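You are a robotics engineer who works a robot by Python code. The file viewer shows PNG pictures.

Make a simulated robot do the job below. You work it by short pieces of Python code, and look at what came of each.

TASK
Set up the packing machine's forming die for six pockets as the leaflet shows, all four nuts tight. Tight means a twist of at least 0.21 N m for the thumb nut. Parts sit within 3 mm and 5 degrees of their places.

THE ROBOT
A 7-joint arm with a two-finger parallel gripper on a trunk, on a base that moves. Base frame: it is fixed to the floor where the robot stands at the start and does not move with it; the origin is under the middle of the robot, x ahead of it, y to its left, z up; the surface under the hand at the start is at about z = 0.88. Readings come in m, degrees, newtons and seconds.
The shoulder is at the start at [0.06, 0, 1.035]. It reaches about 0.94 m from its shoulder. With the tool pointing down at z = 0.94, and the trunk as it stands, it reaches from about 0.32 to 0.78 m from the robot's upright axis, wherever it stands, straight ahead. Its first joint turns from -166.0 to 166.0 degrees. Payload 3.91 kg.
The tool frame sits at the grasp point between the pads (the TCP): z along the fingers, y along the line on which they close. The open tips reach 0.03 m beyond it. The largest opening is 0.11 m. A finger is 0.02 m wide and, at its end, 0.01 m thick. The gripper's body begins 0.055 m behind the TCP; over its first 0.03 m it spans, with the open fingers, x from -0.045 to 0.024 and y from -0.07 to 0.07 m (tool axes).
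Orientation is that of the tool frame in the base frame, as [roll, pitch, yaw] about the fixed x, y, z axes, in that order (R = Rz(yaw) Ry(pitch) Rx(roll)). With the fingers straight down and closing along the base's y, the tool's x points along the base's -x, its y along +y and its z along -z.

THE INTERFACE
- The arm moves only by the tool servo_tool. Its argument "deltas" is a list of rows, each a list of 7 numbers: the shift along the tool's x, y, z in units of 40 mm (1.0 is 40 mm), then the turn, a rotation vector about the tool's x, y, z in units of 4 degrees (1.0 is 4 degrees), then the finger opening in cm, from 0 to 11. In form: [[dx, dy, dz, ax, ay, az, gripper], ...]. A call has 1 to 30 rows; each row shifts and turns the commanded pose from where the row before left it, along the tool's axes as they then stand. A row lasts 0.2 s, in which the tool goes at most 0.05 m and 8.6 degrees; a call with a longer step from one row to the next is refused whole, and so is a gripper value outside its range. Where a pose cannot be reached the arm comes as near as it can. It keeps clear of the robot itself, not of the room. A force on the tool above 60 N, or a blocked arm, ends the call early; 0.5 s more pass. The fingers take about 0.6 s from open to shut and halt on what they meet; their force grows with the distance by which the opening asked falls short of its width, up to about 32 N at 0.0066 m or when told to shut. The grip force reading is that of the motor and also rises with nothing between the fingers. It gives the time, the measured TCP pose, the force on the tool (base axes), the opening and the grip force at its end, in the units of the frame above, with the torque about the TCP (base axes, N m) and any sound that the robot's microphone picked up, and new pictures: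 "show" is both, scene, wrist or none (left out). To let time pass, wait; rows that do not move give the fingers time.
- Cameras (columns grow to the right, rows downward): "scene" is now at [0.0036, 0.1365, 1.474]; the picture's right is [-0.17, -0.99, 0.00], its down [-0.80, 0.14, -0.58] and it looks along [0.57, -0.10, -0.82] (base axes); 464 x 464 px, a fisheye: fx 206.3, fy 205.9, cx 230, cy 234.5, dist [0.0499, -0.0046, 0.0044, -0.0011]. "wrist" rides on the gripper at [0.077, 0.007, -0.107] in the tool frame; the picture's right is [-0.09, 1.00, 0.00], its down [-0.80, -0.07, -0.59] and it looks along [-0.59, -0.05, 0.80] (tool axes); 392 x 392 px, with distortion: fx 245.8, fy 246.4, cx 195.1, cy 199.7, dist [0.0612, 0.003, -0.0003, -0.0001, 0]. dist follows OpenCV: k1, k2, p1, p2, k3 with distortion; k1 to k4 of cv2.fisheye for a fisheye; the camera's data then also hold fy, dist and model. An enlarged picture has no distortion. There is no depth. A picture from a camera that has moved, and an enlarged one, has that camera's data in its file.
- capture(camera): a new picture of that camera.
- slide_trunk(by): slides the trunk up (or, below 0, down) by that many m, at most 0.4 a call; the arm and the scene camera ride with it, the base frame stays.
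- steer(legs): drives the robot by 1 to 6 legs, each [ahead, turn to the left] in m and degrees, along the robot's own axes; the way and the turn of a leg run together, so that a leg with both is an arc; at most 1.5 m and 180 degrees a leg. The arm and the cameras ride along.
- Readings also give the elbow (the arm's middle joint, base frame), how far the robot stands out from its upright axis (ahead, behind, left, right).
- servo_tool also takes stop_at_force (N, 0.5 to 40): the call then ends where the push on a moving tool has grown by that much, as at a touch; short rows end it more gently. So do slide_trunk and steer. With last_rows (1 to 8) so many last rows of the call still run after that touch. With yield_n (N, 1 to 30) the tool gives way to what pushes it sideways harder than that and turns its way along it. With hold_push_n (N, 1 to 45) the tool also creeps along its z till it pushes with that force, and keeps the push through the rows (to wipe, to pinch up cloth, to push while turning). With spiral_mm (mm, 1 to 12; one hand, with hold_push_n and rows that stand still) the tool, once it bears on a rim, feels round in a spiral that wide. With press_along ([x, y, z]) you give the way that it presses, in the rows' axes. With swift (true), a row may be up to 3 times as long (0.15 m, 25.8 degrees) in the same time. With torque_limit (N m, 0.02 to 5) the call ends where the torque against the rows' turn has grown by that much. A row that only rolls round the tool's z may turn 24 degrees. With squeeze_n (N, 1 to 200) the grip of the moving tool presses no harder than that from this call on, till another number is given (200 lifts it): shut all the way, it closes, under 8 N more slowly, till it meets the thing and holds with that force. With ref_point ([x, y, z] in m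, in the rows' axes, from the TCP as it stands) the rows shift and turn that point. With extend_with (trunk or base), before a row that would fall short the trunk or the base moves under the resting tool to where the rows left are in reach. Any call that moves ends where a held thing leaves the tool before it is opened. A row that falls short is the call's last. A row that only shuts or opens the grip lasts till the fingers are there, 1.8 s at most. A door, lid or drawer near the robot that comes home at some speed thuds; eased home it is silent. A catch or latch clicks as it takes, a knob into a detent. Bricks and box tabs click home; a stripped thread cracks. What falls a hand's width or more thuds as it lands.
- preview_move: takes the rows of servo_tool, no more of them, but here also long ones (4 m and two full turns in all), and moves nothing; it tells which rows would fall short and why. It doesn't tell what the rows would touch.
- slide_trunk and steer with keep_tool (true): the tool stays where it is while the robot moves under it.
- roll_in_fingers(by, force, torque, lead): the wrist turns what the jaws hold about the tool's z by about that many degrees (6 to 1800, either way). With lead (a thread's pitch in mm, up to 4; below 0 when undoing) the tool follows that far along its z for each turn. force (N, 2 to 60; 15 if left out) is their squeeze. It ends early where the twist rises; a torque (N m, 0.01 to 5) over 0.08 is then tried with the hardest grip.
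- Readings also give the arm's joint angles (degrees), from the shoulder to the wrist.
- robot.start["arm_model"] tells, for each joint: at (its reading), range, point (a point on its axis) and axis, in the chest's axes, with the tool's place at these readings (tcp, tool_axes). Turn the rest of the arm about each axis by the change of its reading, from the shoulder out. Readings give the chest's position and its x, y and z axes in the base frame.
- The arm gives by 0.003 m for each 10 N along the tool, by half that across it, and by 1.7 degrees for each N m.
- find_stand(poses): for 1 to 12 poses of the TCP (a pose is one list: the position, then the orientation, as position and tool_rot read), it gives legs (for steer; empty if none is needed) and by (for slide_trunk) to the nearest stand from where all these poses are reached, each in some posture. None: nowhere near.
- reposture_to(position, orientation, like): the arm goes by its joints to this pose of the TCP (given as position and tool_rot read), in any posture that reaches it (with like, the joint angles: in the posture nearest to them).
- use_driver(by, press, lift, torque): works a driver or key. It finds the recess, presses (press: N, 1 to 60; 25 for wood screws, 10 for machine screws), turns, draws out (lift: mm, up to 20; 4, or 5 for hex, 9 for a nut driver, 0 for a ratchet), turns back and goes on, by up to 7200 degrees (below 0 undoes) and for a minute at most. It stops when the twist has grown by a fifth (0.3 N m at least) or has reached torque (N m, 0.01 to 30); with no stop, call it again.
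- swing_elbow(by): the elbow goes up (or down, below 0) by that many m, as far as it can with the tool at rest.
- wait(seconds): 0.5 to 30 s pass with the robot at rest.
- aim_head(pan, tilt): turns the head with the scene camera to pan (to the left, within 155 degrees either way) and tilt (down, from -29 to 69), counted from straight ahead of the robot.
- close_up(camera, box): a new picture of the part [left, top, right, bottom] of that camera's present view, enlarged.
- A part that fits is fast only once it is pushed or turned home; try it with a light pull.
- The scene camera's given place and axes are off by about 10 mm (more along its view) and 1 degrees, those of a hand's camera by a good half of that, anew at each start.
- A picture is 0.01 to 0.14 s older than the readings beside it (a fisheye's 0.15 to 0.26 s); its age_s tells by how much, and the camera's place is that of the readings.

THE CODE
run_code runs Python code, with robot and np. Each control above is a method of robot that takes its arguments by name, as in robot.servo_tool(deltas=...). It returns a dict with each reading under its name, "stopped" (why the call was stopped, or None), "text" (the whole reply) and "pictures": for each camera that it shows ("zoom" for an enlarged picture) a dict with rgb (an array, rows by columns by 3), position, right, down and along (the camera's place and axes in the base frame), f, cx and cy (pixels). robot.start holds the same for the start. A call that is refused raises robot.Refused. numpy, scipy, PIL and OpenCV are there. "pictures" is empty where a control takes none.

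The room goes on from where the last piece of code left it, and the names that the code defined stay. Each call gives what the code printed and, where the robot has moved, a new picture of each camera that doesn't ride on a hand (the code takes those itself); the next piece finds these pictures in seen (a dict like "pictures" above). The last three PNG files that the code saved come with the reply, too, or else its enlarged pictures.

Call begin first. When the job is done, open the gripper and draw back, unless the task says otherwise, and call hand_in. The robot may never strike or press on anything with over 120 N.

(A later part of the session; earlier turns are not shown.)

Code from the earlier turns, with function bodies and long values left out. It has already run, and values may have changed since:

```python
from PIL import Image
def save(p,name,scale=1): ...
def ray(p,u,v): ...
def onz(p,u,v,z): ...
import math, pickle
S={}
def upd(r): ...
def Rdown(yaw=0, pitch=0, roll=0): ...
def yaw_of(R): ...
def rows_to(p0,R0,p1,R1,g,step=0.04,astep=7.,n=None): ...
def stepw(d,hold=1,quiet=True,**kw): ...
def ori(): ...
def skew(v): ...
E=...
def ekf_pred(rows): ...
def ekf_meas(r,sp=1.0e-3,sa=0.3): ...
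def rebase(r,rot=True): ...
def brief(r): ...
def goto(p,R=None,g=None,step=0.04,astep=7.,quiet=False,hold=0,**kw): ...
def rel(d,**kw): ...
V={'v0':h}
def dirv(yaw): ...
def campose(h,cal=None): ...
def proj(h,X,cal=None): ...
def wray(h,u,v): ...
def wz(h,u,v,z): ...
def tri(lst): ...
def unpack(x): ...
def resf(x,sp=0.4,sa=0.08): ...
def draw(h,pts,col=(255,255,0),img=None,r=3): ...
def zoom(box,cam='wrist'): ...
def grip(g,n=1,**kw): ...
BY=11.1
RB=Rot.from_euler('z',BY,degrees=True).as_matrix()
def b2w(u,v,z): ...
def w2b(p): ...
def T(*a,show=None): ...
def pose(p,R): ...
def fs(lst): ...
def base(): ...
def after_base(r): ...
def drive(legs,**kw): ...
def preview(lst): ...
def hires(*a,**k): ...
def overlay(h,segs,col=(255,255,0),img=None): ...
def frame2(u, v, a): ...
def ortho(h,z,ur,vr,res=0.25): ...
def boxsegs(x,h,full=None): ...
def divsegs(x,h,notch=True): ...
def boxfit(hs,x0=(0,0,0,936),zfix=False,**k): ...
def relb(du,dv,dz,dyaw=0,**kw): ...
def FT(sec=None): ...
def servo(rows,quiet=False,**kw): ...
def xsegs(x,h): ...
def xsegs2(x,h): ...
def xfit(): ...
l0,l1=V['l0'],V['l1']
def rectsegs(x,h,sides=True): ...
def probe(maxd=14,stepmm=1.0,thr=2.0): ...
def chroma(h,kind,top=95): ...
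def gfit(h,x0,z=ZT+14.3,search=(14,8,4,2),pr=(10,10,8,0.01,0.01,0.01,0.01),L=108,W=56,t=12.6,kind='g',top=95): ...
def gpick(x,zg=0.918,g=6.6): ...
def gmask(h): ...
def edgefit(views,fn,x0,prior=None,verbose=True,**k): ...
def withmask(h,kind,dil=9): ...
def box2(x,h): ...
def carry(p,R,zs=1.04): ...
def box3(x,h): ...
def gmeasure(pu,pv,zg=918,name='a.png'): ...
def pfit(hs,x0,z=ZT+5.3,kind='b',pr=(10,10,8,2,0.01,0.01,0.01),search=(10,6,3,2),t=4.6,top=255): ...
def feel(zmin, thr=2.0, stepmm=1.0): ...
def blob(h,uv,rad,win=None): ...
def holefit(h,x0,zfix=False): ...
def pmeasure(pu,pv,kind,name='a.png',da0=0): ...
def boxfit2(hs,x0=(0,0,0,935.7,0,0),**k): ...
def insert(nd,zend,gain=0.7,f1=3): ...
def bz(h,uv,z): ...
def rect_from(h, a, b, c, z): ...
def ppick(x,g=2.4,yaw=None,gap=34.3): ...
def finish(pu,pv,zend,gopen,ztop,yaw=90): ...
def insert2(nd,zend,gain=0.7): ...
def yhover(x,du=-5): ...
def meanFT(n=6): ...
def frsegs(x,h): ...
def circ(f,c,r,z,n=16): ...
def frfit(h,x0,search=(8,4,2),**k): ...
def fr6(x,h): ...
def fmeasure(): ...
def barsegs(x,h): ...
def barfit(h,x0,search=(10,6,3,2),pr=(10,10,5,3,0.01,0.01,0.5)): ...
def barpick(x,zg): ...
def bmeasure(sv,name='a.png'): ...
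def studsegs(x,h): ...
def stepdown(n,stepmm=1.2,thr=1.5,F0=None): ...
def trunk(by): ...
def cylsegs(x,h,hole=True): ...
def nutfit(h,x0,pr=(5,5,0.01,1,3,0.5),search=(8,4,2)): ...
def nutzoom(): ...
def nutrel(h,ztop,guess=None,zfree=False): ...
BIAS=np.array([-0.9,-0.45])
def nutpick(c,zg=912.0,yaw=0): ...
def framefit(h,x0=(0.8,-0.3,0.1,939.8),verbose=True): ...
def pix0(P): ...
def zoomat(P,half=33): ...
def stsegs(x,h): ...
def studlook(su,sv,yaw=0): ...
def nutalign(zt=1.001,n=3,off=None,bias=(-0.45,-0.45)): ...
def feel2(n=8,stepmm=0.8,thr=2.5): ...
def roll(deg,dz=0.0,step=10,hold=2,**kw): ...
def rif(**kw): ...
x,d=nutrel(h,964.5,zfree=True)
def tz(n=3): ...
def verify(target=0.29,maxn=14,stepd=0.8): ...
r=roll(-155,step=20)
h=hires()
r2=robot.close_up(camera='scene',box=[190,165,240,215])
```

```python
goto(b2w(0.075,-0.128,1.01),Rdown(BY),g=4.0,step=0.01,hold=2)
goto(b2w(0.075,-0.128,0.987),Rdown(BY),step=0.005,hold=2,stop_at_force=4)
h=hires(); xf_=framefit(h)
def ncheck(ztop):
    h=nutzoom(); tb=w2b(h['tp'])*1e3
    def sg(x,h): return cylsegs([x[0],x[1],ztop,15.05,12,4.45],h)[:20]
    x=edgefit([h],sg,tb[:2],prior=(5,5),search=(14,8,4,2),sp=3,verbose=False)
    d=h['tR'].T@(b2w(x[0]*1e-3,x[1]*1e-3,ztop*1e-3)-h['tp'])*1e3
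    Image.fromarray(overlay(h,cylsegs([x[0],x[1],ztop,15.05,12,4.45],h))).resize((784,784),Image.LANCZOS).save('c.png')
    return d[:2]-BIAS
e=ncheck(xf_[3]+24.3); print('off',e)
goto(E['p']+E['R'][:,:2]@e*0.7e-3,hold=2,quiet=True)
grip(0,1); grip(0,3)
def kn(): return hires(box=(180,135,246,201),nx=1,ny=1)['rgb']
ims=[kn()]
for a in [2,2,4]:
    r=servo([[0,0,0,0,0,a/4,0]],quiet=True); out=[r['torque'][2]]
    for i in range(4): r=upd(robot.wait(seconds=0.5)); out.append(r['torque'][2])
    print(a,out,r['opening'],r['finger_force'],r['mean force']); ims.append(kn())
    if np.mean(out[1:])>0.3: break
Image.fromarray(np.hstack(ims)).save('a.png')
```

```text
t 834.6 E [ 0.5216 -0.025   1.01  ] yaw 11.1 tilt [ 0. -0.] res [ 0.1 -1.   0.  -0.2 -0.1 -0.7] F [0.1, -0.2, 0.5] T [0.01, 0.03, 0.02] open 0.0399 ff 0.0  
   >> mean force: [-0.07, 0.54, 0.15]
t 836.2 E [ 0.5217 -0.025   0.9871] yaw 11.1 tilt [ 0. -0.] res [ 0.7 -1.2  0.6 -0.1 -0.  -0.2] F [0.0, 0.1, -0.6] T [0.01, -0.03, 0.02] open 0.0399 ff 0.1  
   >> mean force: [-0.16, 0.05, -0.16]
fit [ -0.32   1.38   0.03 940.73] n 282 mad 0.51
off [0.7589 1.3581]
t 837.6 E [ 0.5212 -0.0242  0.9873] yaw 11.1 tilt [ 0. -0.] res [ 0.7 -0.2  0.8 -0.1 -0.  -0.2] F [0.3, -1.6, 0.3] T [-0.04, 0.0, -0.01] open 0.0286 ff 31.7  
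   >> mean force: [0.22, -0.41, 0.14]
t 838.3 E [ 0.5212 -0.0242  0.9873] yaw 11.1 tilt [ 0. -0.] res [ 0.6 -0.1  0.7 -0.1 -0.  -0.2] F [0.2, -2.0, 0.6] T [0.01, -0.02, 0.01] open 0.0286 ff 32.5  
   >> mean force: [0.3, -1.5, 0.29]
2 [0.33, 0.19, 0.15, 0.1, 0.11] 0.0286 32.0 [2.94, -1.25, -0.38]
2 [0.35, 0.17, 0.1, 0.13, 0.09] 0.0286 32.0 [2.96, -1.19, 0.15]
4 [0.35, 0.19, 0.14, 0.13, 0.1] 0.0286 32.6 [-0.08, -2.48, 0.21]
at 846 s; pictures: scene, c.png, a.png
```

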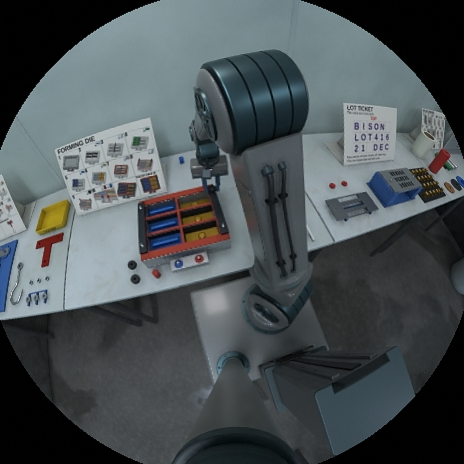

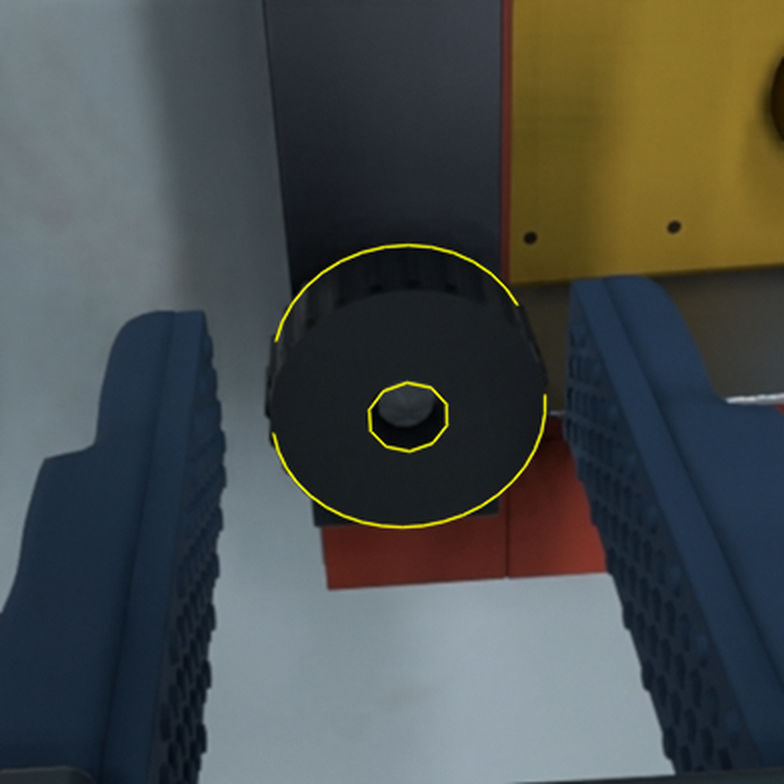

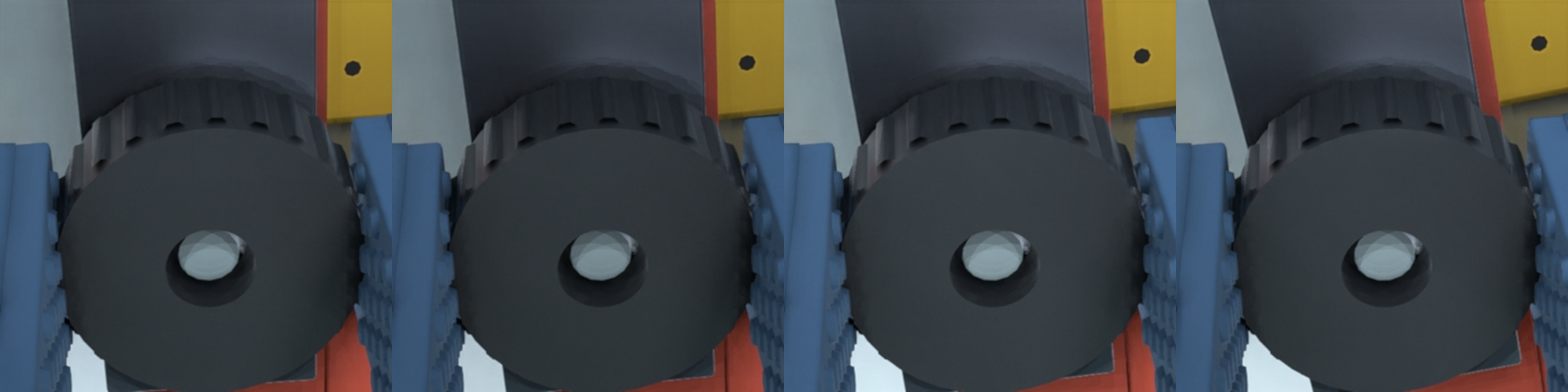

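```python
grip(4.0,2,quiet=True); relb(0,0,50,step=0.015,quiet=True)
print('nut2',bz(l1,(905,111),889),'nut1',bz(l1,(768,188),889),'red cap',bz(V['b3'],(201,180),901))
goto(b2w(-0.096,0.20,1.05),Rdown(BY-90),g=4.4,quiet=True)
goto(b2w(-0.096,0.1935,0.945),Rdown(BY-90),step=0.02,hold=2)
h=hires(); x=nutfit(h,[-96,193.5,889,15.1,11.5,4.45],pr=(5,5,0.01,0.3,2,0.5),search=(14,8,4,2)); Image.fromarray(overlay(h,cylsegs(x,h))).save('a.png')
```

```text
nut2 [-148.4939  185.9793  889.    ] nut1 [-95.3577 193.9012 889.    ] red cap [-152.897   110.6716  901.    ]
t 852.7 E [0.2925 0.2583 0.9452] yaw -79.0 tilt [-0.  0.] res [ 2.3  2.   0.8 -0.1 -0.2 -0.5] F [0.1, -0.7, -0.1] T [0.0, -0.01, -0.02] open 0.0439 ff 0.2  
   >> mean force: [-0.27, -0.09, -0.41]
fit [-97.52 191.62  15.2   11.54   4.53] n 44 mad 0.21
at 853 s; pictures: scene, a.png
```

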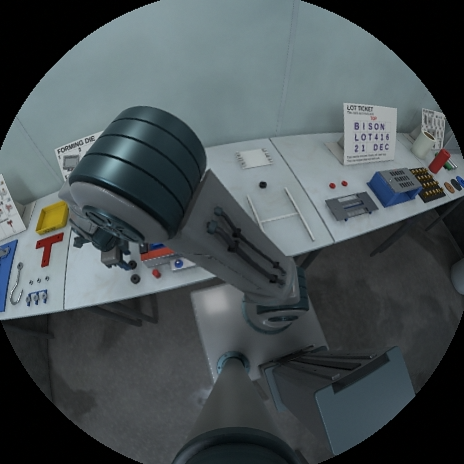

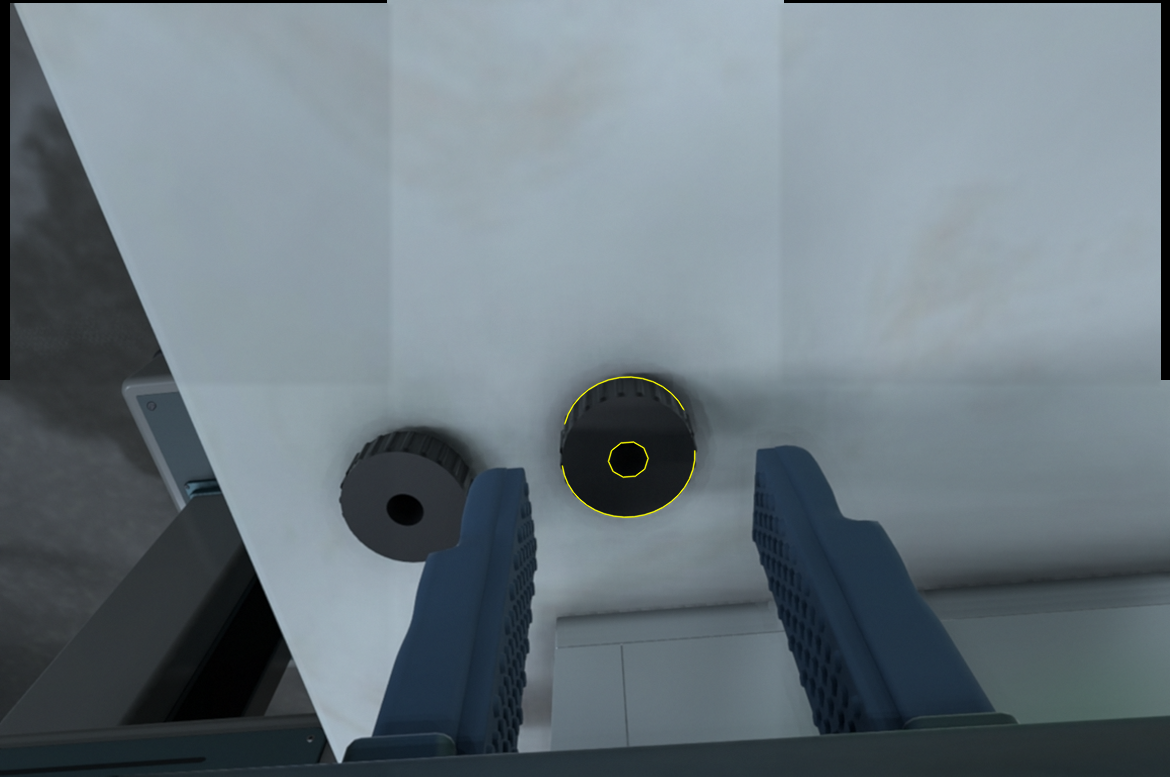

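```python
nutpick([x[0]+0.45,x[1]+0.9],yaw=-90)
relb(0,0,40,quiet=True,step=0.02)
carry(b2w(-0.053,0.128,1.02),Rdown(BY),zs=1.04)
import shutil; shutil.copy('b.png','c.png')
studlook(-1,1)
```

```text
t 855.0 E [0.2915 0.2568 0.9121] yaw -78.9 tilt [-0. -0.] res [ 0.1  1.7  0.4 -0.  -0.3 -0.6] F [0.0, 0.0, -1.4] T [0.0, 0.01, 0.02] open 0.0415 ff 0.0  
   >> mean force: [-0.12, -0.14, -0.01]
off centre [0.26 0.31]
t 856.3 E [0.2915 0.2571 0.9121] yaw -78.9 tilt [-0. -0.] res [-0.1  1.6 -0.2 -0.  -0.3 -0.6] F [0.4, 0.1, 0.4] T [0.04, 0.01, 0.02] open 0.0279 ff 32.1  
   >> mean force: [-0.11, 0.5, 0.11]
t 857.6 E [0.2916 0.2571 0.9272] yaw -78.9 tilt [-0. -0.] res [ 1.2  0.1  0.7 -0.  -0.3 -0.6] F [-0.2, -0.3, 0.6] T [-0.01, -0.01, 0.0] open 0.0279 ff 31.9  
   >> mean force: [0.33, -0.18, -0.1]
in hand [-0.52  0.1 ] [-96.75 191.49 904.09  15.1   12.04   4.61]
t 864.2 E [0.3468 0.2016 1.02  ] yaw 11.1 tilt [-0.  0.] res [ 0.6 -1.4 -0.1  0.1  0.1 -0.3] F [0.0, -0.3, -0.3] T [0.01, -0.03, 0.0] open 0.0279 ff 32.2  
   >> mean force: [-0.24, 0.13, 0.01]
fit [  2.17   1.52   0.26 939.97] n 634 mad 0.46
fit [-74.67 128.7 ] n 69 mad 0.62
stud [-74.67 128.7  962.67] frame at stud [-73.41 129.18 939.97]
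at 865 s; pictures: scene, c.png, b.png
```

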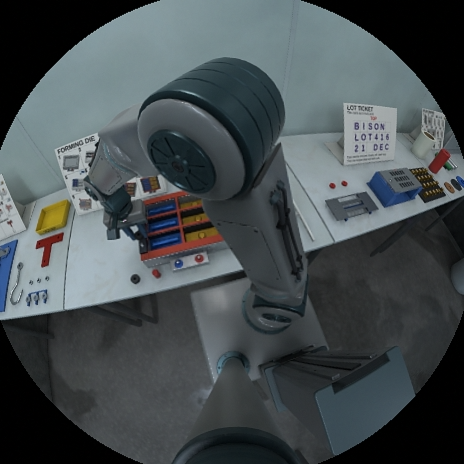

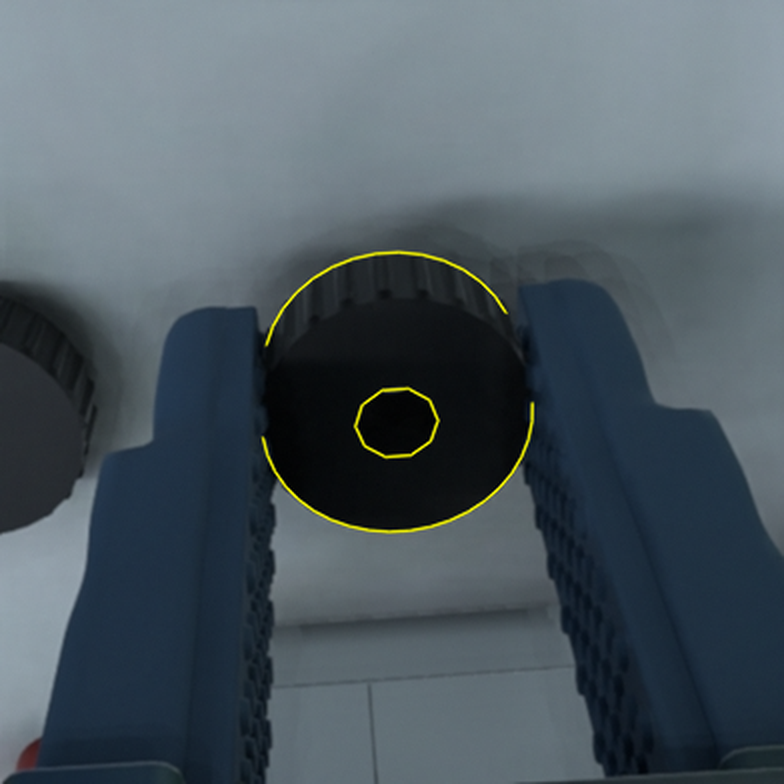

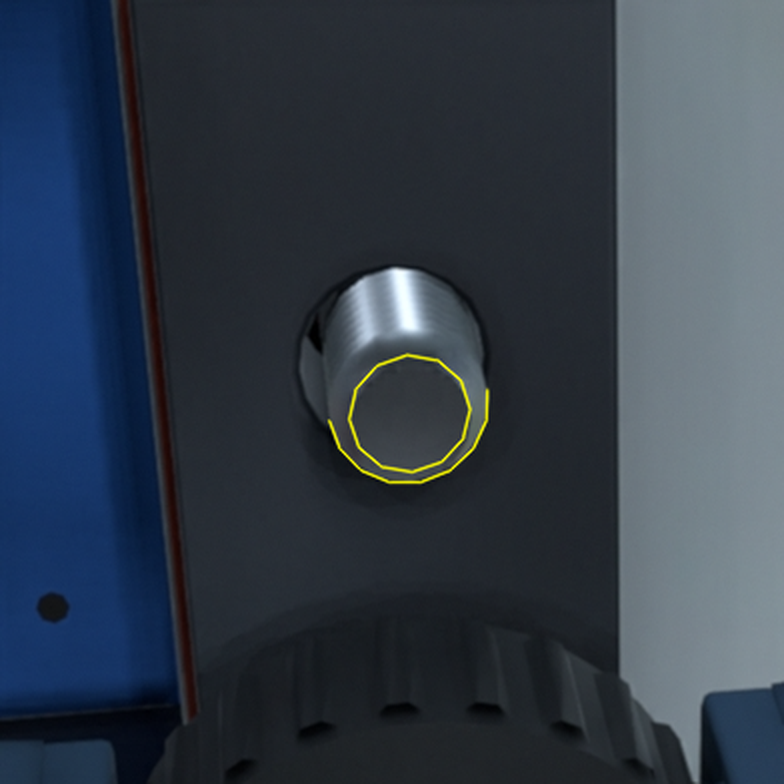

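```python
def nutseat():
    F0=np.array(upd(robot.wait(seconds=0.6))['mean force']); k=0
    offs=[(0,0)]+[(r_*math.cos(a),r_*math.sin(a)) for r_,n in((0.6,6),(1.2,10),(1.8,14)) for a in np.arange(n)*2*math.pi/n]
    cur=np.zeros(2)
    for it in range(70):
        r=S['r']; F=(np.array(r['mean force'])-F0)@RB; z=E['p'][2]*1e3
        print('%.1f'%z,F.round(1),end=' | ')
        if F[2]>2.3:
            if z<994.6: print('seated at %.1f'%(z+0.3*F[2])); return True
            k+=1
            if k>=len(offs): break
            d=np.array(offs[k])-cur; cur=np.array(offs[k]); relb(d[0],d[1],0.3 if F[2]>5 else 0,hold=3,quiet=True)
        elif z<989: print('went too deep'); return False
        else:
            l=np.clip(F[:2]*0.15,-0.4,0.4) if z<997 and np.linalg.norm(F[:2])>1.2 else np.zeros(2)
            relb(l[0],l[1],-0.8,hold=3,quiet=True)
    print('not found'); return False
nutalign(n=2)
ok=nutseat(); print(ok)
```

```text
err [ 0.25 -0.85] stud z 962.6
err [-0.02 -0.97] stud z 962.6
1001.0 [0. 0. 0.] | 1000.2 [ 0.1 -0.2 -0.4] | 999.5 [ 0.3 -0.2  0.1] | 998.6 [-0.  -0.5  0.2] | 997.8 [ 0.5 -0.3  1.6] | 997.0 [ 0.4 -0.1  1.9] | 996.2 [ 0.5 -0.4  5.3] | 996.5 [-0.6 -0.4  2.6] | 996.4 [ 2.5 -1.3 -0.6] | 995.6 [ 1.5 -1.   0.3] | 994.8 [ 1.1 -1.  -0.1] | 994.0 [ 0.6 -0.6 -0.2] | 993.2 [ 0.5 -0.5  0.1] | 992.5 [ 0.9 -1.1 -0.2] | 991.7 [ 0.3 -1.9  0.9] | 990.9 [ 0.3 -1.9  2.2] | 990.1 [ 0.  -1.1  2.8] | seated at 991.0
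True
at 882 s; pictures: scene, a.png
```

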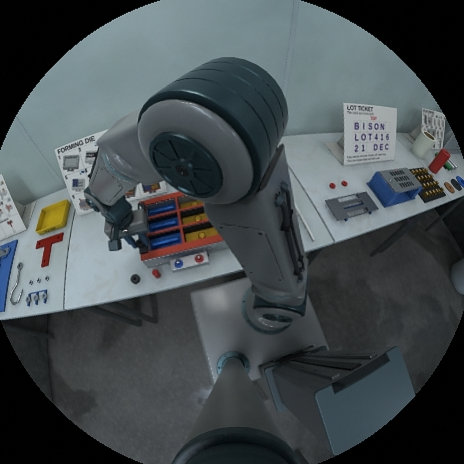

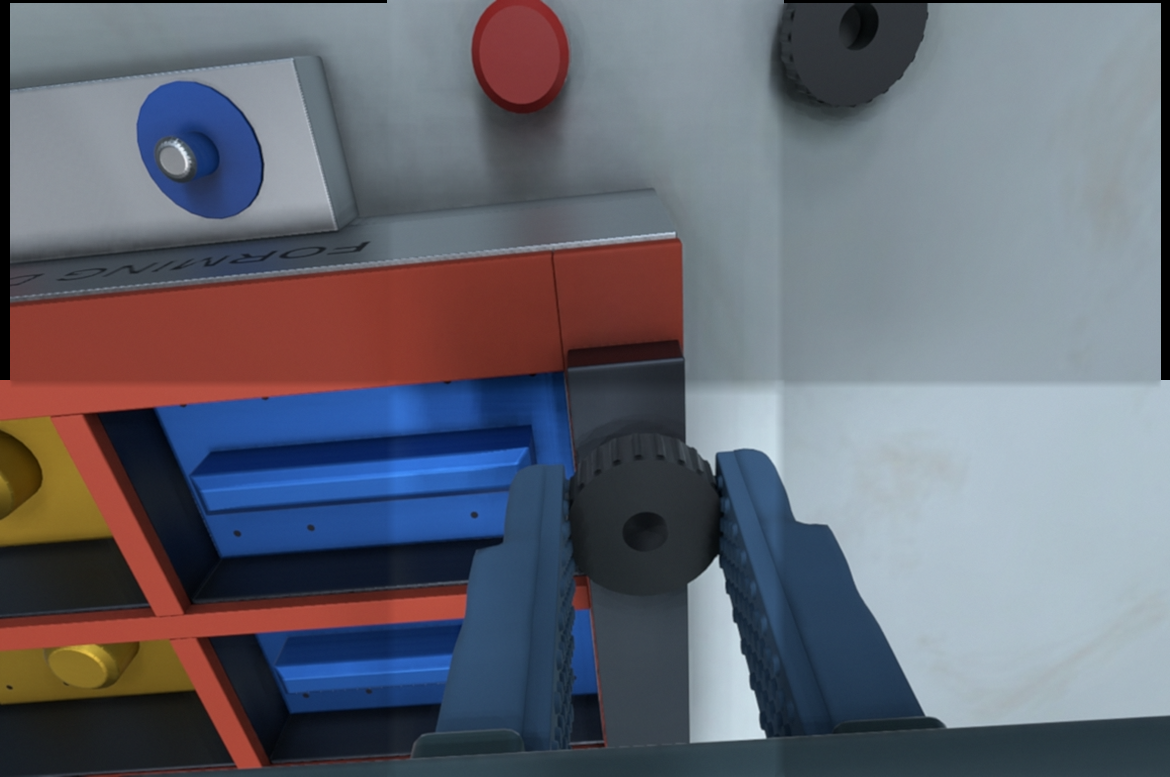

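```python
def nutscrew():
    r=roll(90,dz=0.2,torque_limit=0.2)
    grip(4.0,2,quiet=True)
    r=roll(-90,step=20)
    p=E['p'].copy(); p[2]=0.9927; goto(p,hold=2,quiet=True)
    h=hires(); xf_=framefit(h,verbose=False); e=ncheck(xf_[3]+24.3+4.8); print('off',e.round(2),'frame z %.1f'%xf_[3])
    if np.linalg.norm(e)>3: return False
    goto(E['p']+E['R'][:,:2]@e*0.6e-3+[0,0,(xf_[3]-940.2)*0.7e-3],hold=2,quiet=True)
    r=roll(-40,step=20)
    r=rif(by=1800,force=15,lead=1.25,torque=0.32); print(r['joint angles'])
    return r
r=nutscrew()
h=nutzoom(); save(h,'a.png',2)
```

```text
yaw -90 z 990.0/992.1 F [-0.3 -1.   2.9] T [-0.03  0.01  0.03] j7 134.8 open 0.0276
yaw -0 z 990.1/990.8 F [ 0.  -0.1  0. ] T [-0.01  0.05 -0.02] j7 48.5 open 0.0397
off [-0.71 -0.2 ] frame z 939.6
yaw 40 z 992.4/993.6 F [-0.3  0.1  0.2] T [-0.   -0.02  0.01] j7 10.5 open 0.0397
t 958.7 E [0.3254 0.1978 0.9869] yaw -99.7 tilt [-0.1 -0. ] res [0. 0. 0. 0. 0. 0.] F [0.1, 0.4, 0.1] T [-0.02, 0.0, 0.03] open 0.0446 ff 0.0  
   >> mean force: [-0.17, -0.21, 0.24]
   >> fingers rolled: 1230.0
   >> strokes: 8
[-57.1, 14.0, -6.3, 117.3, 2.0, 48.8, 160.4]
at 959 s; pictures: scene, c.png, a.png
```

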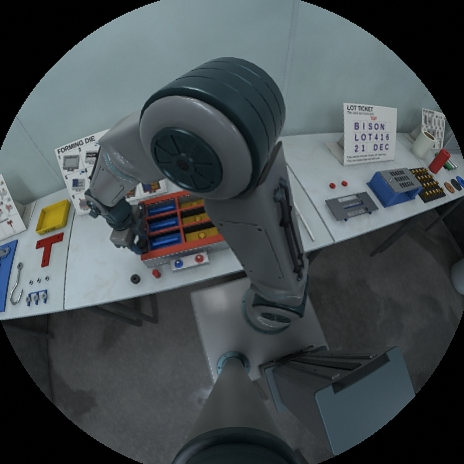

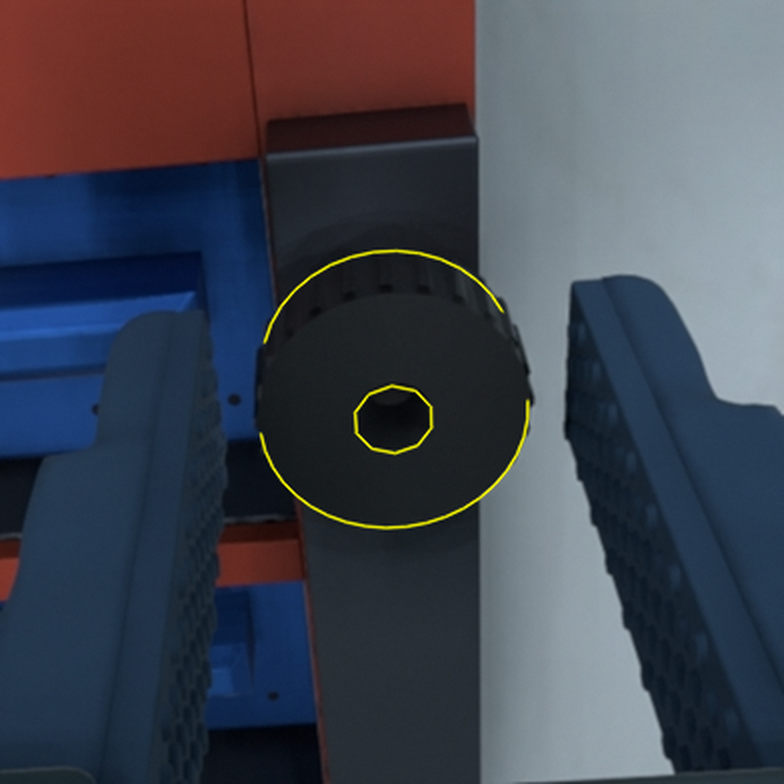

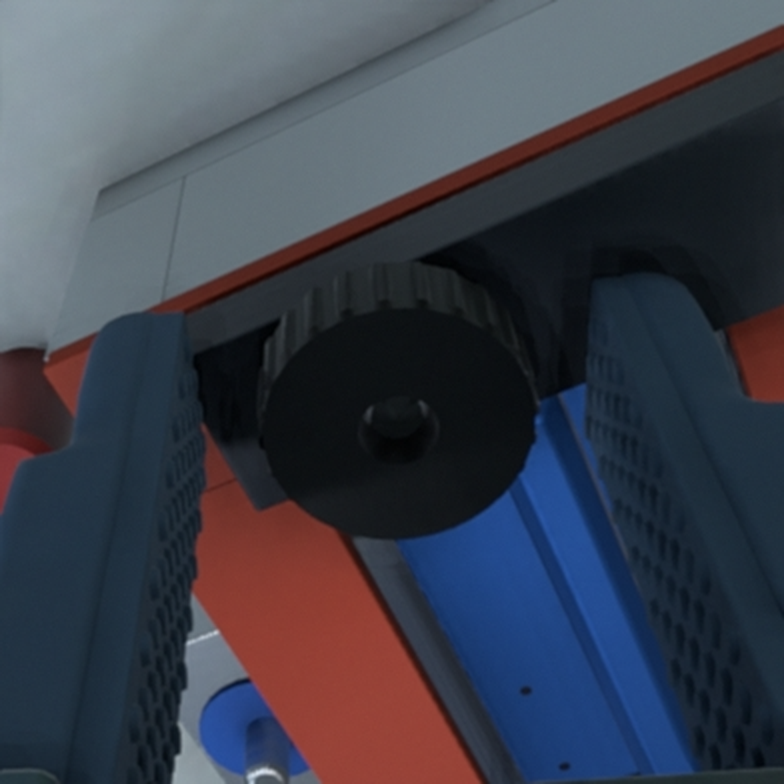

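```python
r=roll(-150,step=20)
r=rif(by=540,force=15,lead=1.25,torque=0.32)
def twisttest(n=2,a=2):
    grip(0,1,quiet=True); grip(0,2,quiet=True)
    def kn(): return hires(box=(180,135,246,201),nx=1,ny=1)['rgb']
    ims=[kn()]; T0=S['r']['torque'][2]; out=[]
    for i in range(n):
        r=servo([[0,0,0,0,0,a/4,0]],quiet=True); out.append(r['torque'][2])
        if 'sound' in r['text']: print(r['text'])
        ims.append(kn())
    print('twist at rest',T0,'in turning',out,'F',r['contact_force'],'open',r['opening']); Image.fromarray(np.hstack(ims)).save('a.png')
    grip(4.0,2,quiet=True)
if r['stopped']:
    r=roll(yaw_of(E['R'])-BY,step=20); twisttest()
```

```text
yaw 39 z 987.0/987.0 F [-0.2  0.3 -0. ] T [0.02 0.05 0.01] j7 17.7 open 0.0446
t 976.1 E [0.325  0.1979 0.9871] yaw -75.3 tilt [-0.  -0.1] res [0. 0. 0. 0. 0. 0.] F [-0.1, 0.2, 0.4] T [0.0, 0.0, 0.01] open 0.0438 ff 0.1 STOP: it turns too hard, or the strokes slip, at about 0.30 N m
   >> mean force: [0.11, -0.14, 0.02]
   >> fingers rolled: 99.0
   >> strokes: 3
   >> stopped: it turns too hard, or the strokes slip, at about 0.30 N m
yaw 0 z 987.1/987.1 F [0.1 0.1 0.1] T [-0.01  0.01  0.  ] j7 55.0 open 0.0438
twist at rest -0.02 in turning [0.22, 0.29] F [0.6, -0.5, 0.8] open 0.0287
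at 981 s; pictures: scene, a.png
```

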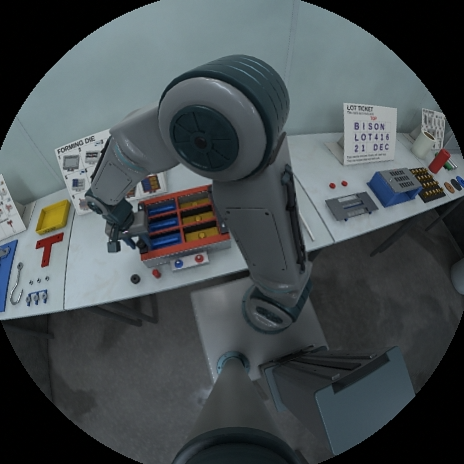

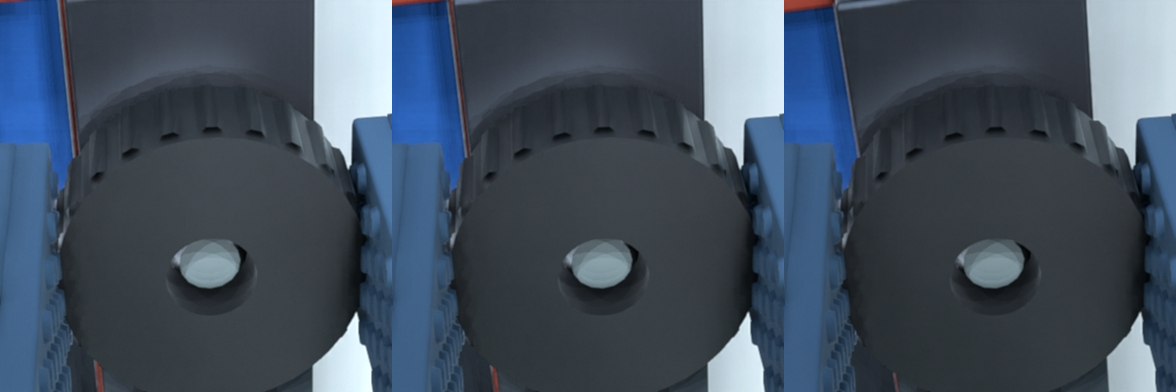

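```python
def snug(target=0.335,a=3,maxn=12):
    grip(0,1,quiet=True); grip(0,2,quiet=True)
    def kn(): return hires(box=(180,135,246,201),nx=1,ny=1)['rgb']
    ims=[kn()]; out=[]
    for i in range(maxn):
        r=servo([[0,0,0,0,0,a/4,0]],quiet=True); out.append(r['torque'][2])
        if 'sound' in r['text']: print(r['text']); break
        if out[-1]>0.45 or (len(out)>=2 and np.mean(out[-2:])>=target): break
    ims.append(kn()); print('twist',out,'F',r['contact_force'],'open',r['opening']); Image.fromarray(np.hstack(ims)).save('a.png')
    grip(4.0,2,quiet=True); return out
out=snug()
```

```text
twist [0.31, 0.32, 0.3, 0.32, 0.36] F [1.3, 2.8, -0.1] open 0.0288
at 986 s; pictures: scene, a.png
```

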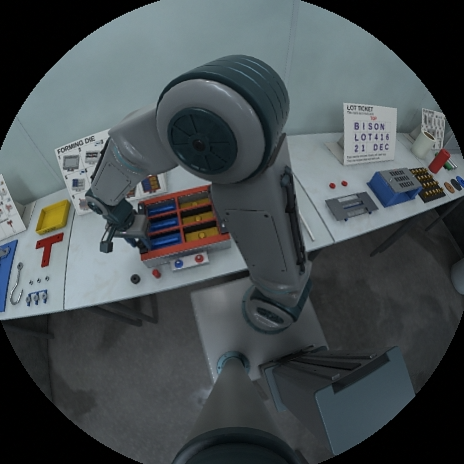

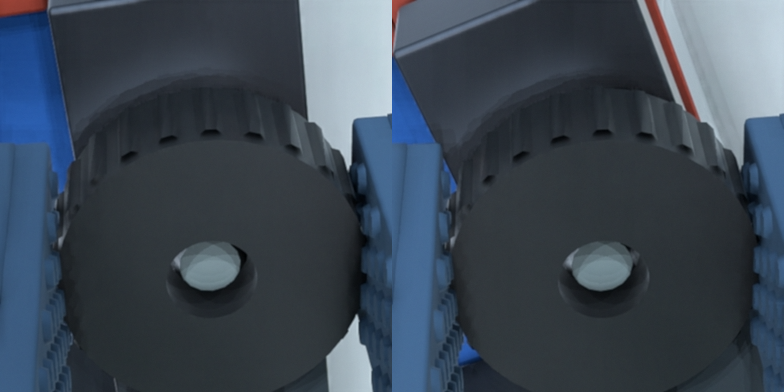

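```python
relb(0,0,50,step=0.015,quiet=True)
goto(b2w(-0.1485,0.186,1.03),Rdown(BY),g=4.4,quiet=True)
goto(b2w(-0.1485,0.186,0.945),Rdown(BY),step=0.02,hold=2)
h=hires(); x=nutfit(h,[-148.5,186,889,15.1,11.5,4.45],pr=(5,5,0.01,0.3,2,0.5),search=(14,8,4,2)); Image.fromarray(overlay(h,cylsegs(x,h))).save('a.png'); V['n2']=h
nutpick([x[0]-0.9,x[1]+0.45],yaw=0)
relb(0,0,40,quiet=True,step=0.02)
carry(b2w(0.097,0.128,1.02),Rdown(BY),zs=1.04)
shutil.copy('b.png','c.png')
studlook(1,1)
```

```text
t 989.7 E [0.242  0.2406 0.945 ] yaw 11.1 tilt [-0.  0.] res [ 0.5  1.7  0.  -0.   0.1 -0.2] F [-0.4, 0.7, 0.2] T [0.0, 0.01, -0.01] open 0.0437 ff 0.0  
   >> mean force: [0.35, 0.0, -0.67]
fit [-147.9   185.11   15.15   10.99    4.55] n 46 mad 0.21
t 991.9 E [0.2414 0.2399 0.9118] yaw 11.1 tilt [-0.  0.] res [-1.2  0.5 -1.2 -0.   0.1 -0.2] F [-0.2, 0.7, 0.4] T [0.01, 0.0, -0.02] open 0.0415 ff 0.0  
   >> mean force: [-0.02, 0.33, -0.35]
off centre [-1.21  0.34]
off centre [ 0.73 -0.67]
off centre [-0.31  0.25]
t 994.8 E [0.242  0.24   0.9118] yaw 11.1 tilt [-0. -0.] res [ 1.8  0.4  0.7 -0.   0.1 -0.2] F [0.0, 0.6, -0.3] T [0.0, -0.02, 0.03] open 0.028 ff 32.4  
   >> mean force: [0.27, -0.18, 0.39]
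t 996.1 E [0.242  0.2401 0.9268] yaw 11.1 tilt [-0. -0.] res [ 0.1  0.7 -0.5 -0.   0.1 -0.2] F [1.1, 0.1, -0.1] T [0.0, -0.02, -0.03] open 0.028 ff 31.8  
   >> mean force: [-0.23, 0.17, 0.19]
in hand [0.04 0.07] [-147.53  185.37  903.95   15.05   11.77    4.52]
t 1001.7 E [0.494  0.2303 1.0197] yaw 11.1 tilt [-0.  0.] res [ 0.1 -1.7 -1.6 -0.   0.1 -0.2] F [1.0, 0.2, -0.8] T [-0.03, -0.02, 0.01] open 0.028 ff 32.1  
   >> mean force: [0.49, 0.4, -0.72]
fit [  1.84  -0.08   0.13 941.64] n 476 mad 0.40
fit [ 75.39 127.4 ] n 84 mad 0.44
stud [ 75.39 127.4  964.34] frame at stud [ 76.56 128.09 941.64]
at 1003 s; pictures: scene, a.png, c.png, b.png
```

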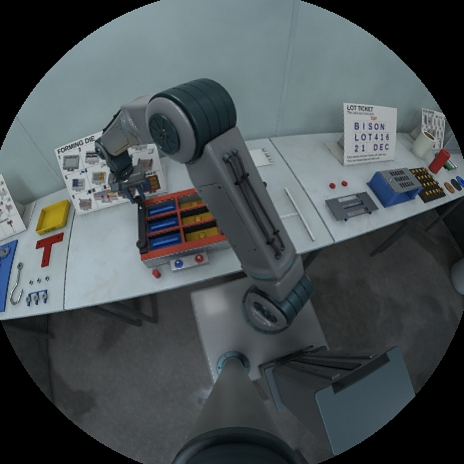

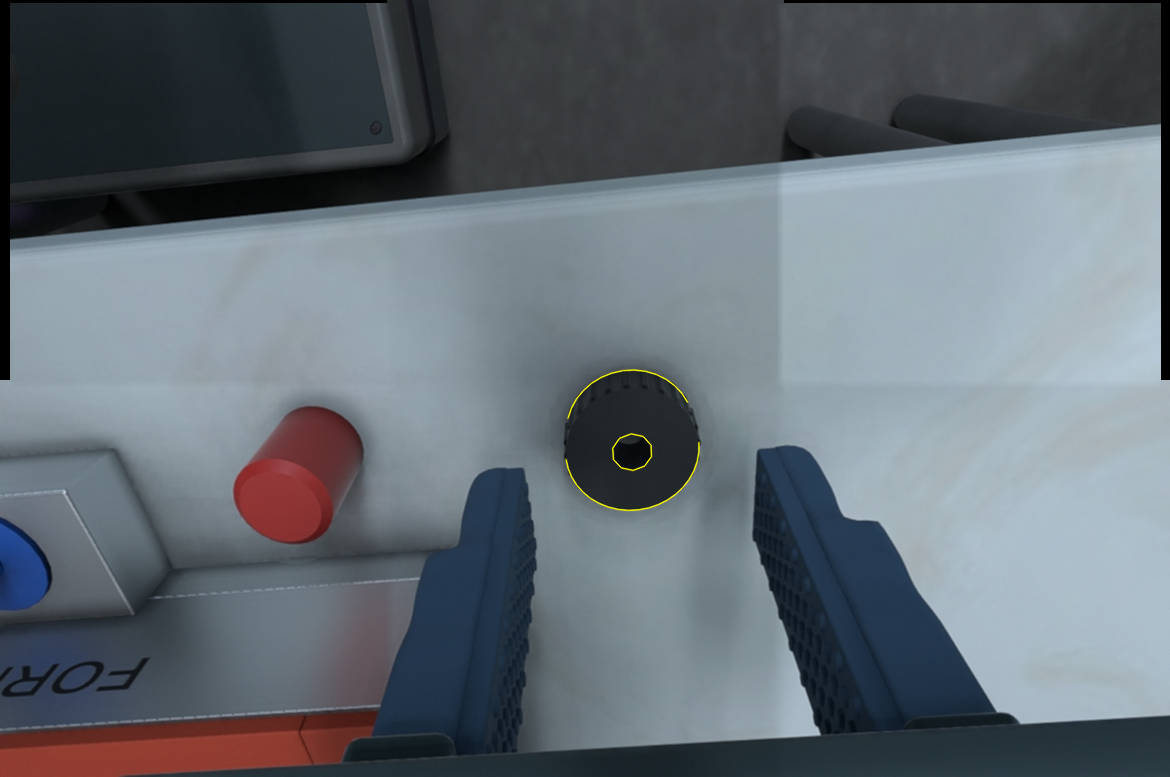

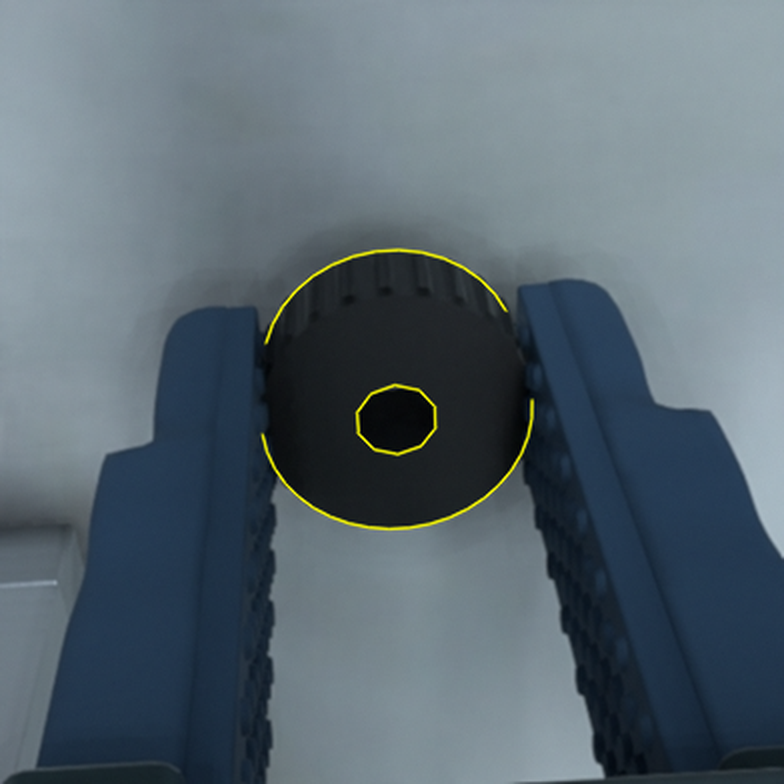

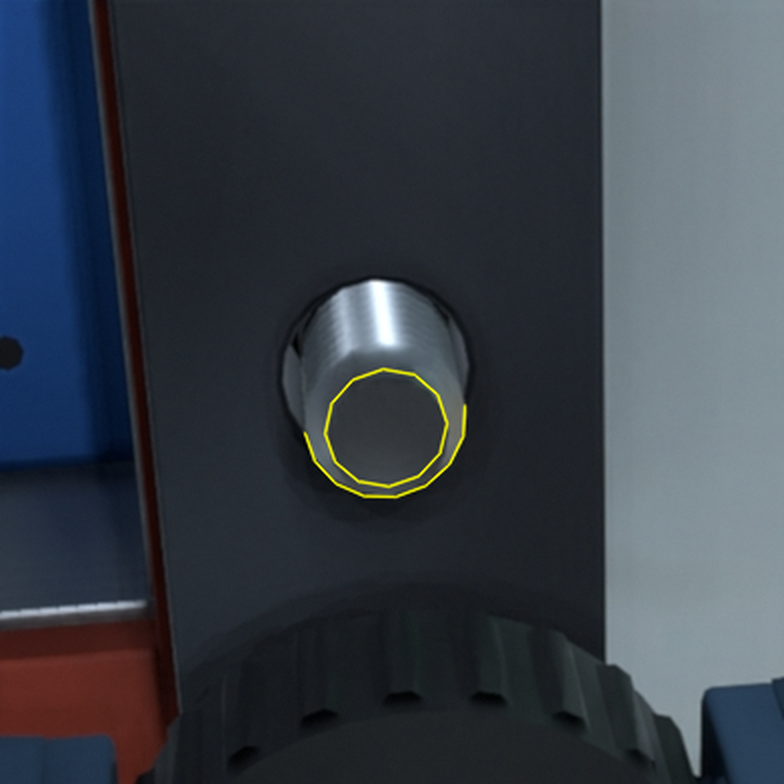

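```python
import inspect
print(S, E['p'], w2b(E['p']))
```

```text
{'p': array([0.4939, 0.2301, 1.0025]), 'R': array([[-0.982 , -0.1891, -0.0014],
       [-0.1891,  0.982 , -0.002 ],
       [ 0.0017, -0.0017, -1.    ]]), 'r': {'stopped': None, 'text': "t: 1002.6\nposition: [0.4939, 0.2301, 1.0025]\ntool_rot: [-179.9, -0.1, -169.1]\ncontact_force: [0.1, 0.0, -0.8]\nmean force: [-0.36, -0.06, -0.27]\ntorque: [-0.02, -0.02, -0.03]\nopening: 0.028\nfinger_force: 32.8\njoint angles: [-31.2, 29.2, 8.1, 90.9, -4.5, 60.2, 40.7]\nelbow: [0.2937, -0.0222, 1.349]\njoints allow a turn about the tool's z of: [180.0, -250.0]\ntrunk travel left (down, up): [-0.48, 0.13]\nrobot x, y, heading: [0.075, -0.1837, 11.2]\nstands out: [0.548, 0.25, 0.382, 0.258]\nchest position: [0.0744, -0.1833, 1.0356]\nchest axes: [[0.9816, 0.1912, -0.0001], [-0.1912, 0.9816, -0.0002], [0.0, 0.0002, 1.0]]\nhead pan, tilt: [-15.1, 60.1]", 't': 1002.6, 'position': [0.4939, 0.2301, 1.0025], 'tool_rot': [-179.9, -0.1, -169.1], 'contact_force': [0.1, 0.0, -0.8], 'mean force': [-0.36, -0.06, -0.27], 'torque': [-0.02, -0.02, -0.03], 'opening': 0.028, 'finger_force': 32.8, 'joint angles': [-31.2, 29.2, 8.1, 90.9, -4.5, 60.2, 40.7], 'elbow': [0.2937, -0.0222, 1.349], "joints allow a turn about the tool's z of": [180.0, -250.0], 'trunk travel left (down, up)': [-0.48, 0.13], 'robot x, y, heading': [0.075, -0.1837, 11.2], 'stands out': [0.548, 0.25, 0.382, 0.258], 'chest position': [0.0744, -0.1833, 1.0356], 'chest axes': [[0.9816, 0.1912, -0.0001], [-0.1912, 0.9816, -0.0002], [0.0, 0.0002, 1.0]], 'head pan, tilt': [-15.1, 60.1], 'pictures': {}}, 'g': 0, 'zg': np.float64(911.8336330458654), 'nd': array([0.0356, 0.0688]), 'stud': array([ 75.3938, 127.4025, 964.3389]), 'fr_at_stud': array([ 76.5599, 128.0885, 941.6389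]), 'sid': (1, 1), 'stud_now': array([-74.6571, 127.2784, 962.5509])} [0.4939 0.2305 1.0037] [0.097  0.1279 1.0037]
at 1003 s; pictures: none, as the robot has not moved
```

```python
nutalign(n=2); ok=nutseat(); print(ok)
```

```text
err [-0.14 -0.31] stud z 963.1
1000.9 [0. 0. 0.] | 1000.0 [ 0.3  0.4 -0.5] | 999.1 [ 0.5  0.2 -0.2] | 998.3 [0.3 0.3 0.1] | 997.5 [ 0.5 -0.  -0.5] | 996.7 [0.1 0.4 0.3] | 995.9 [ 0.2 -0.2 -0.2] | 995.1 [0.5 0.4 0.1] | 994.3 [ 0.8 -0.2  0.3] | 993.4 [ 0.5 -1.1 -0.8] | 992.6 [ 0.  -1.  -0.2] | 991.8 [2.8 1.2 2.5] | seated at 992.6
True
at 1015 s; pictures: scene, a.png
```

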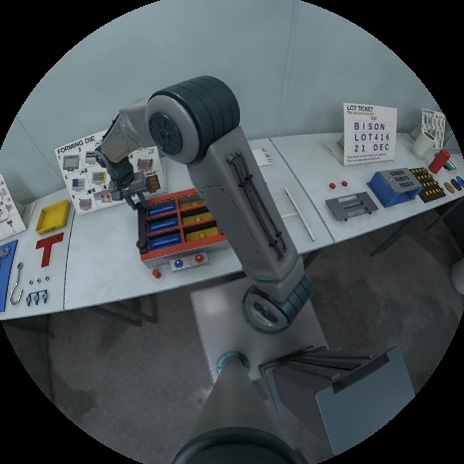

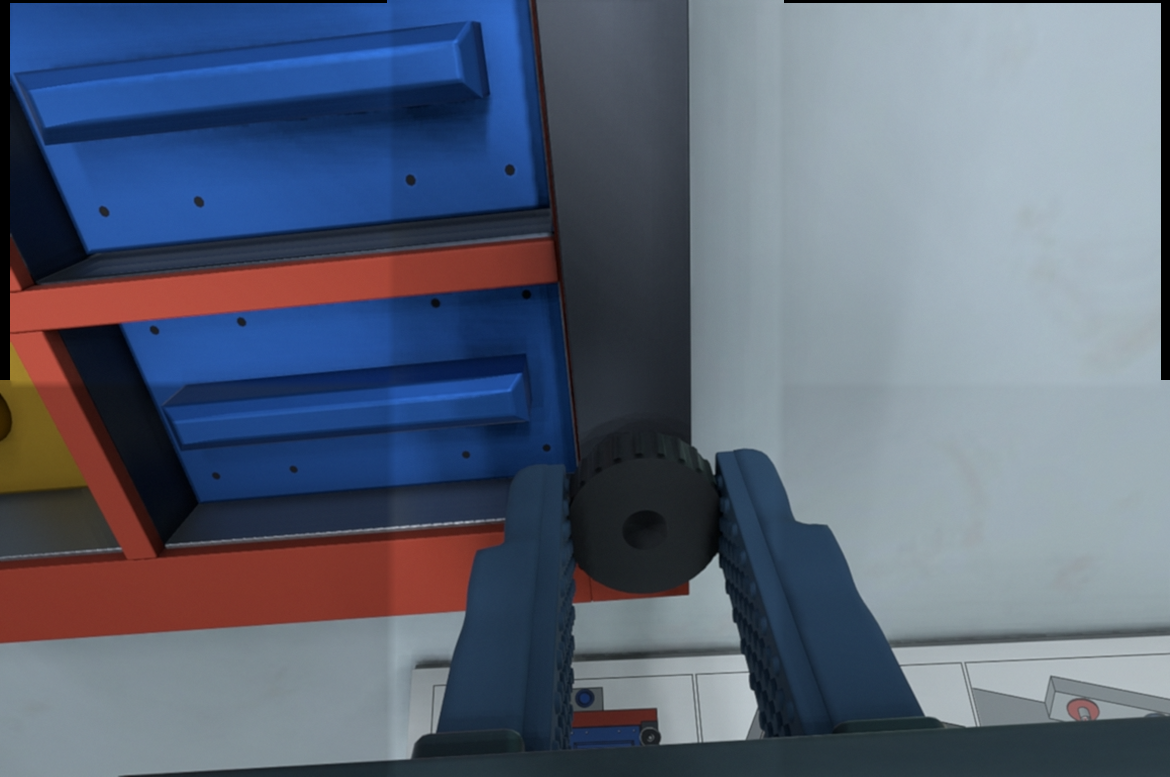

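```python
r=nutscrew()
if r: print(r['text'])
```

```text
yaw -90 z 991.7/992.1 F [-1.8 -0.5  2.7] T [-0.04  0.03  0.04] j7 123.8 open 0.0277
yaw -0 z 991.6/991.4 F [-0.   0.1 -0.2] T [-0.01  0.03  0.01] j7 41.7 open 0.0402
off [-0.42  0.25] frame z 940.2
yaw 40 z 992.7/993.3 F [-0.1 -0.1  0. ] T [-0.01 -0.01 -0.01] j7 6.0 open 0.0402
t 1080.8 E [0.4735 0.2268 0.9888] yaw -149.4 tilt [0.6 0.2] res [0. 0. 0. 0. 0. 0.] F [0.9, 0.0, -1.0] T [-0.02, -0.01, -0.01] open 0.0442 ff 0.0  
   >> mean force: [-0.05, -0.01, -0.06]
   >> fingers rolled: 1100.0
   >> strokes: 7
[-74.8, 37.5, -52.9, 95.9, 33.6, 63.3, 172.4]
t: 1080.8
position: [0.4735, 0.2268, 0.9888]
tool_rot: [-179.4, -0.2, 30.6]
contact_force: [0.9, 0.0, -1.0]
mean force: [-0.05, -0.01, -0.06]
torque: [-0.02, -0.01, -0.01]
opening: 0.0442
finger_force: 0.0
joint angles: [-74.8, 37.5, -52.9, 95.9, 33.6, 63.3, 172.4]
elbow: [0.1816, 0.0745, 1.323]
trunk travel left (down, up): [-0.48, 0.13]
robot x, y, heading: [0.075, -0.1837, 11.2]
stands out: [0.571, 0.25, 0.385, 0.258]
chest position: [0.0743, -0.1833, 1.0352]
chest axes: [[0.9815, 0.1912, 0.0], [-0.1912, 0.9815, -0.0003], [0.0, 0.0003, 1.0]]
head pan, tilt: [-15.1, 60.1]
fingers rolled: 1100.0
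strokes: 7
at 1081 s; pictures: scene, c.png
```

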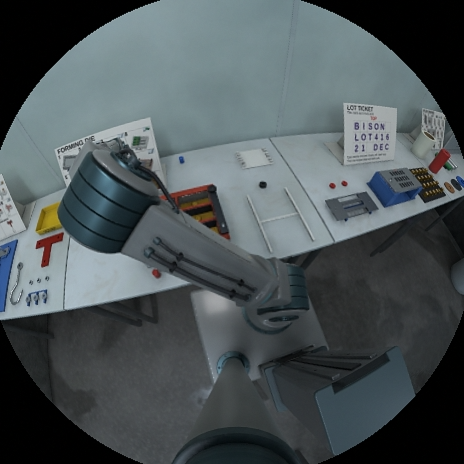

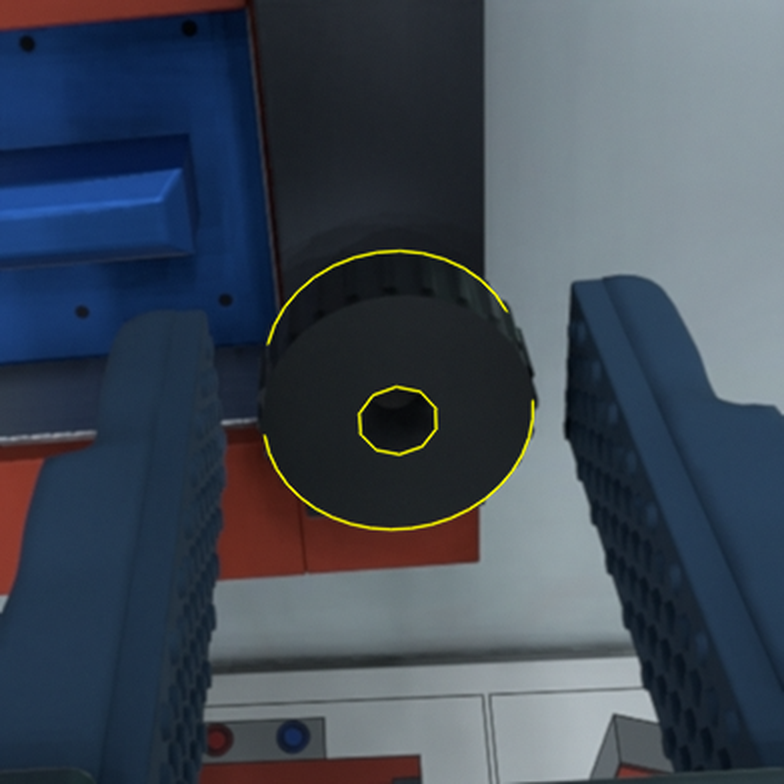

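```python
roll(-150,step=20); r=rif(by=540,force=15,lead=1.25,torque=0.32); print(r['text'])
```

```text
yaw -10 z 989.5/990.2 F [0.1 0.  0.1] T [ 0.01 -0.    0.  ] j7 39.3 open 0.0442
t 1108.8 E [0.4726 0.2257 0.9879] yaw -75.3 tilt [-0.2  0.3] res [0. 0. 0. 0. 0. 0.] F [0.2, -0.5, 0.3] T [0.02, 0.04, 0.01] open 0.0431 ff 0.0 STOP: the twist at the wrist rose to the torque asked for
   >> mean force: [-0.06, 0.18, 0.21]
   >> fingers rolled: 316.0
   >> strokes: 4
   >> stopped: the twist at the wrist rose to the torque asked for
t: 1108.8
position: [0.4726, 0.2257, 0.9879]
tool_rot: [179.8, -0.3, 104.7]
contact_force: [0.2, -0.5, 0.3]
mean force: [-0.06, 0.18, 0.21]
torque: [0.02, 0.04, 0.01]
opening: 0.0431
finger_force: 0.0
joint angles: [-59.5, 30.1, -28.8, 95.9, 16.9, 58.1, 111.4]
elbow: [0.2231, 0.0295, 1.3462]
trunk travel left (down, up): [-0.479, 0.131]
robot x, y, heading: [0.075, -0.1837, 11.2]
stands out: [0.526, 0.25, 0.428, 0.258]
chest position: [0.0738, -0.182, 1.0342]
chest axes: [[0.9815, 0.1912, 0.0], [-0.1912, 0.9815, -0.0002], [0.0, 0.0002, 1.0]]
head pan, tilt: [-15.1, 60.1]
fingers rolled: 316.0
strokes: 4
stopped: the twist at the wrist rose to the torque asked for
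at 1109 s; pictures: scene
```

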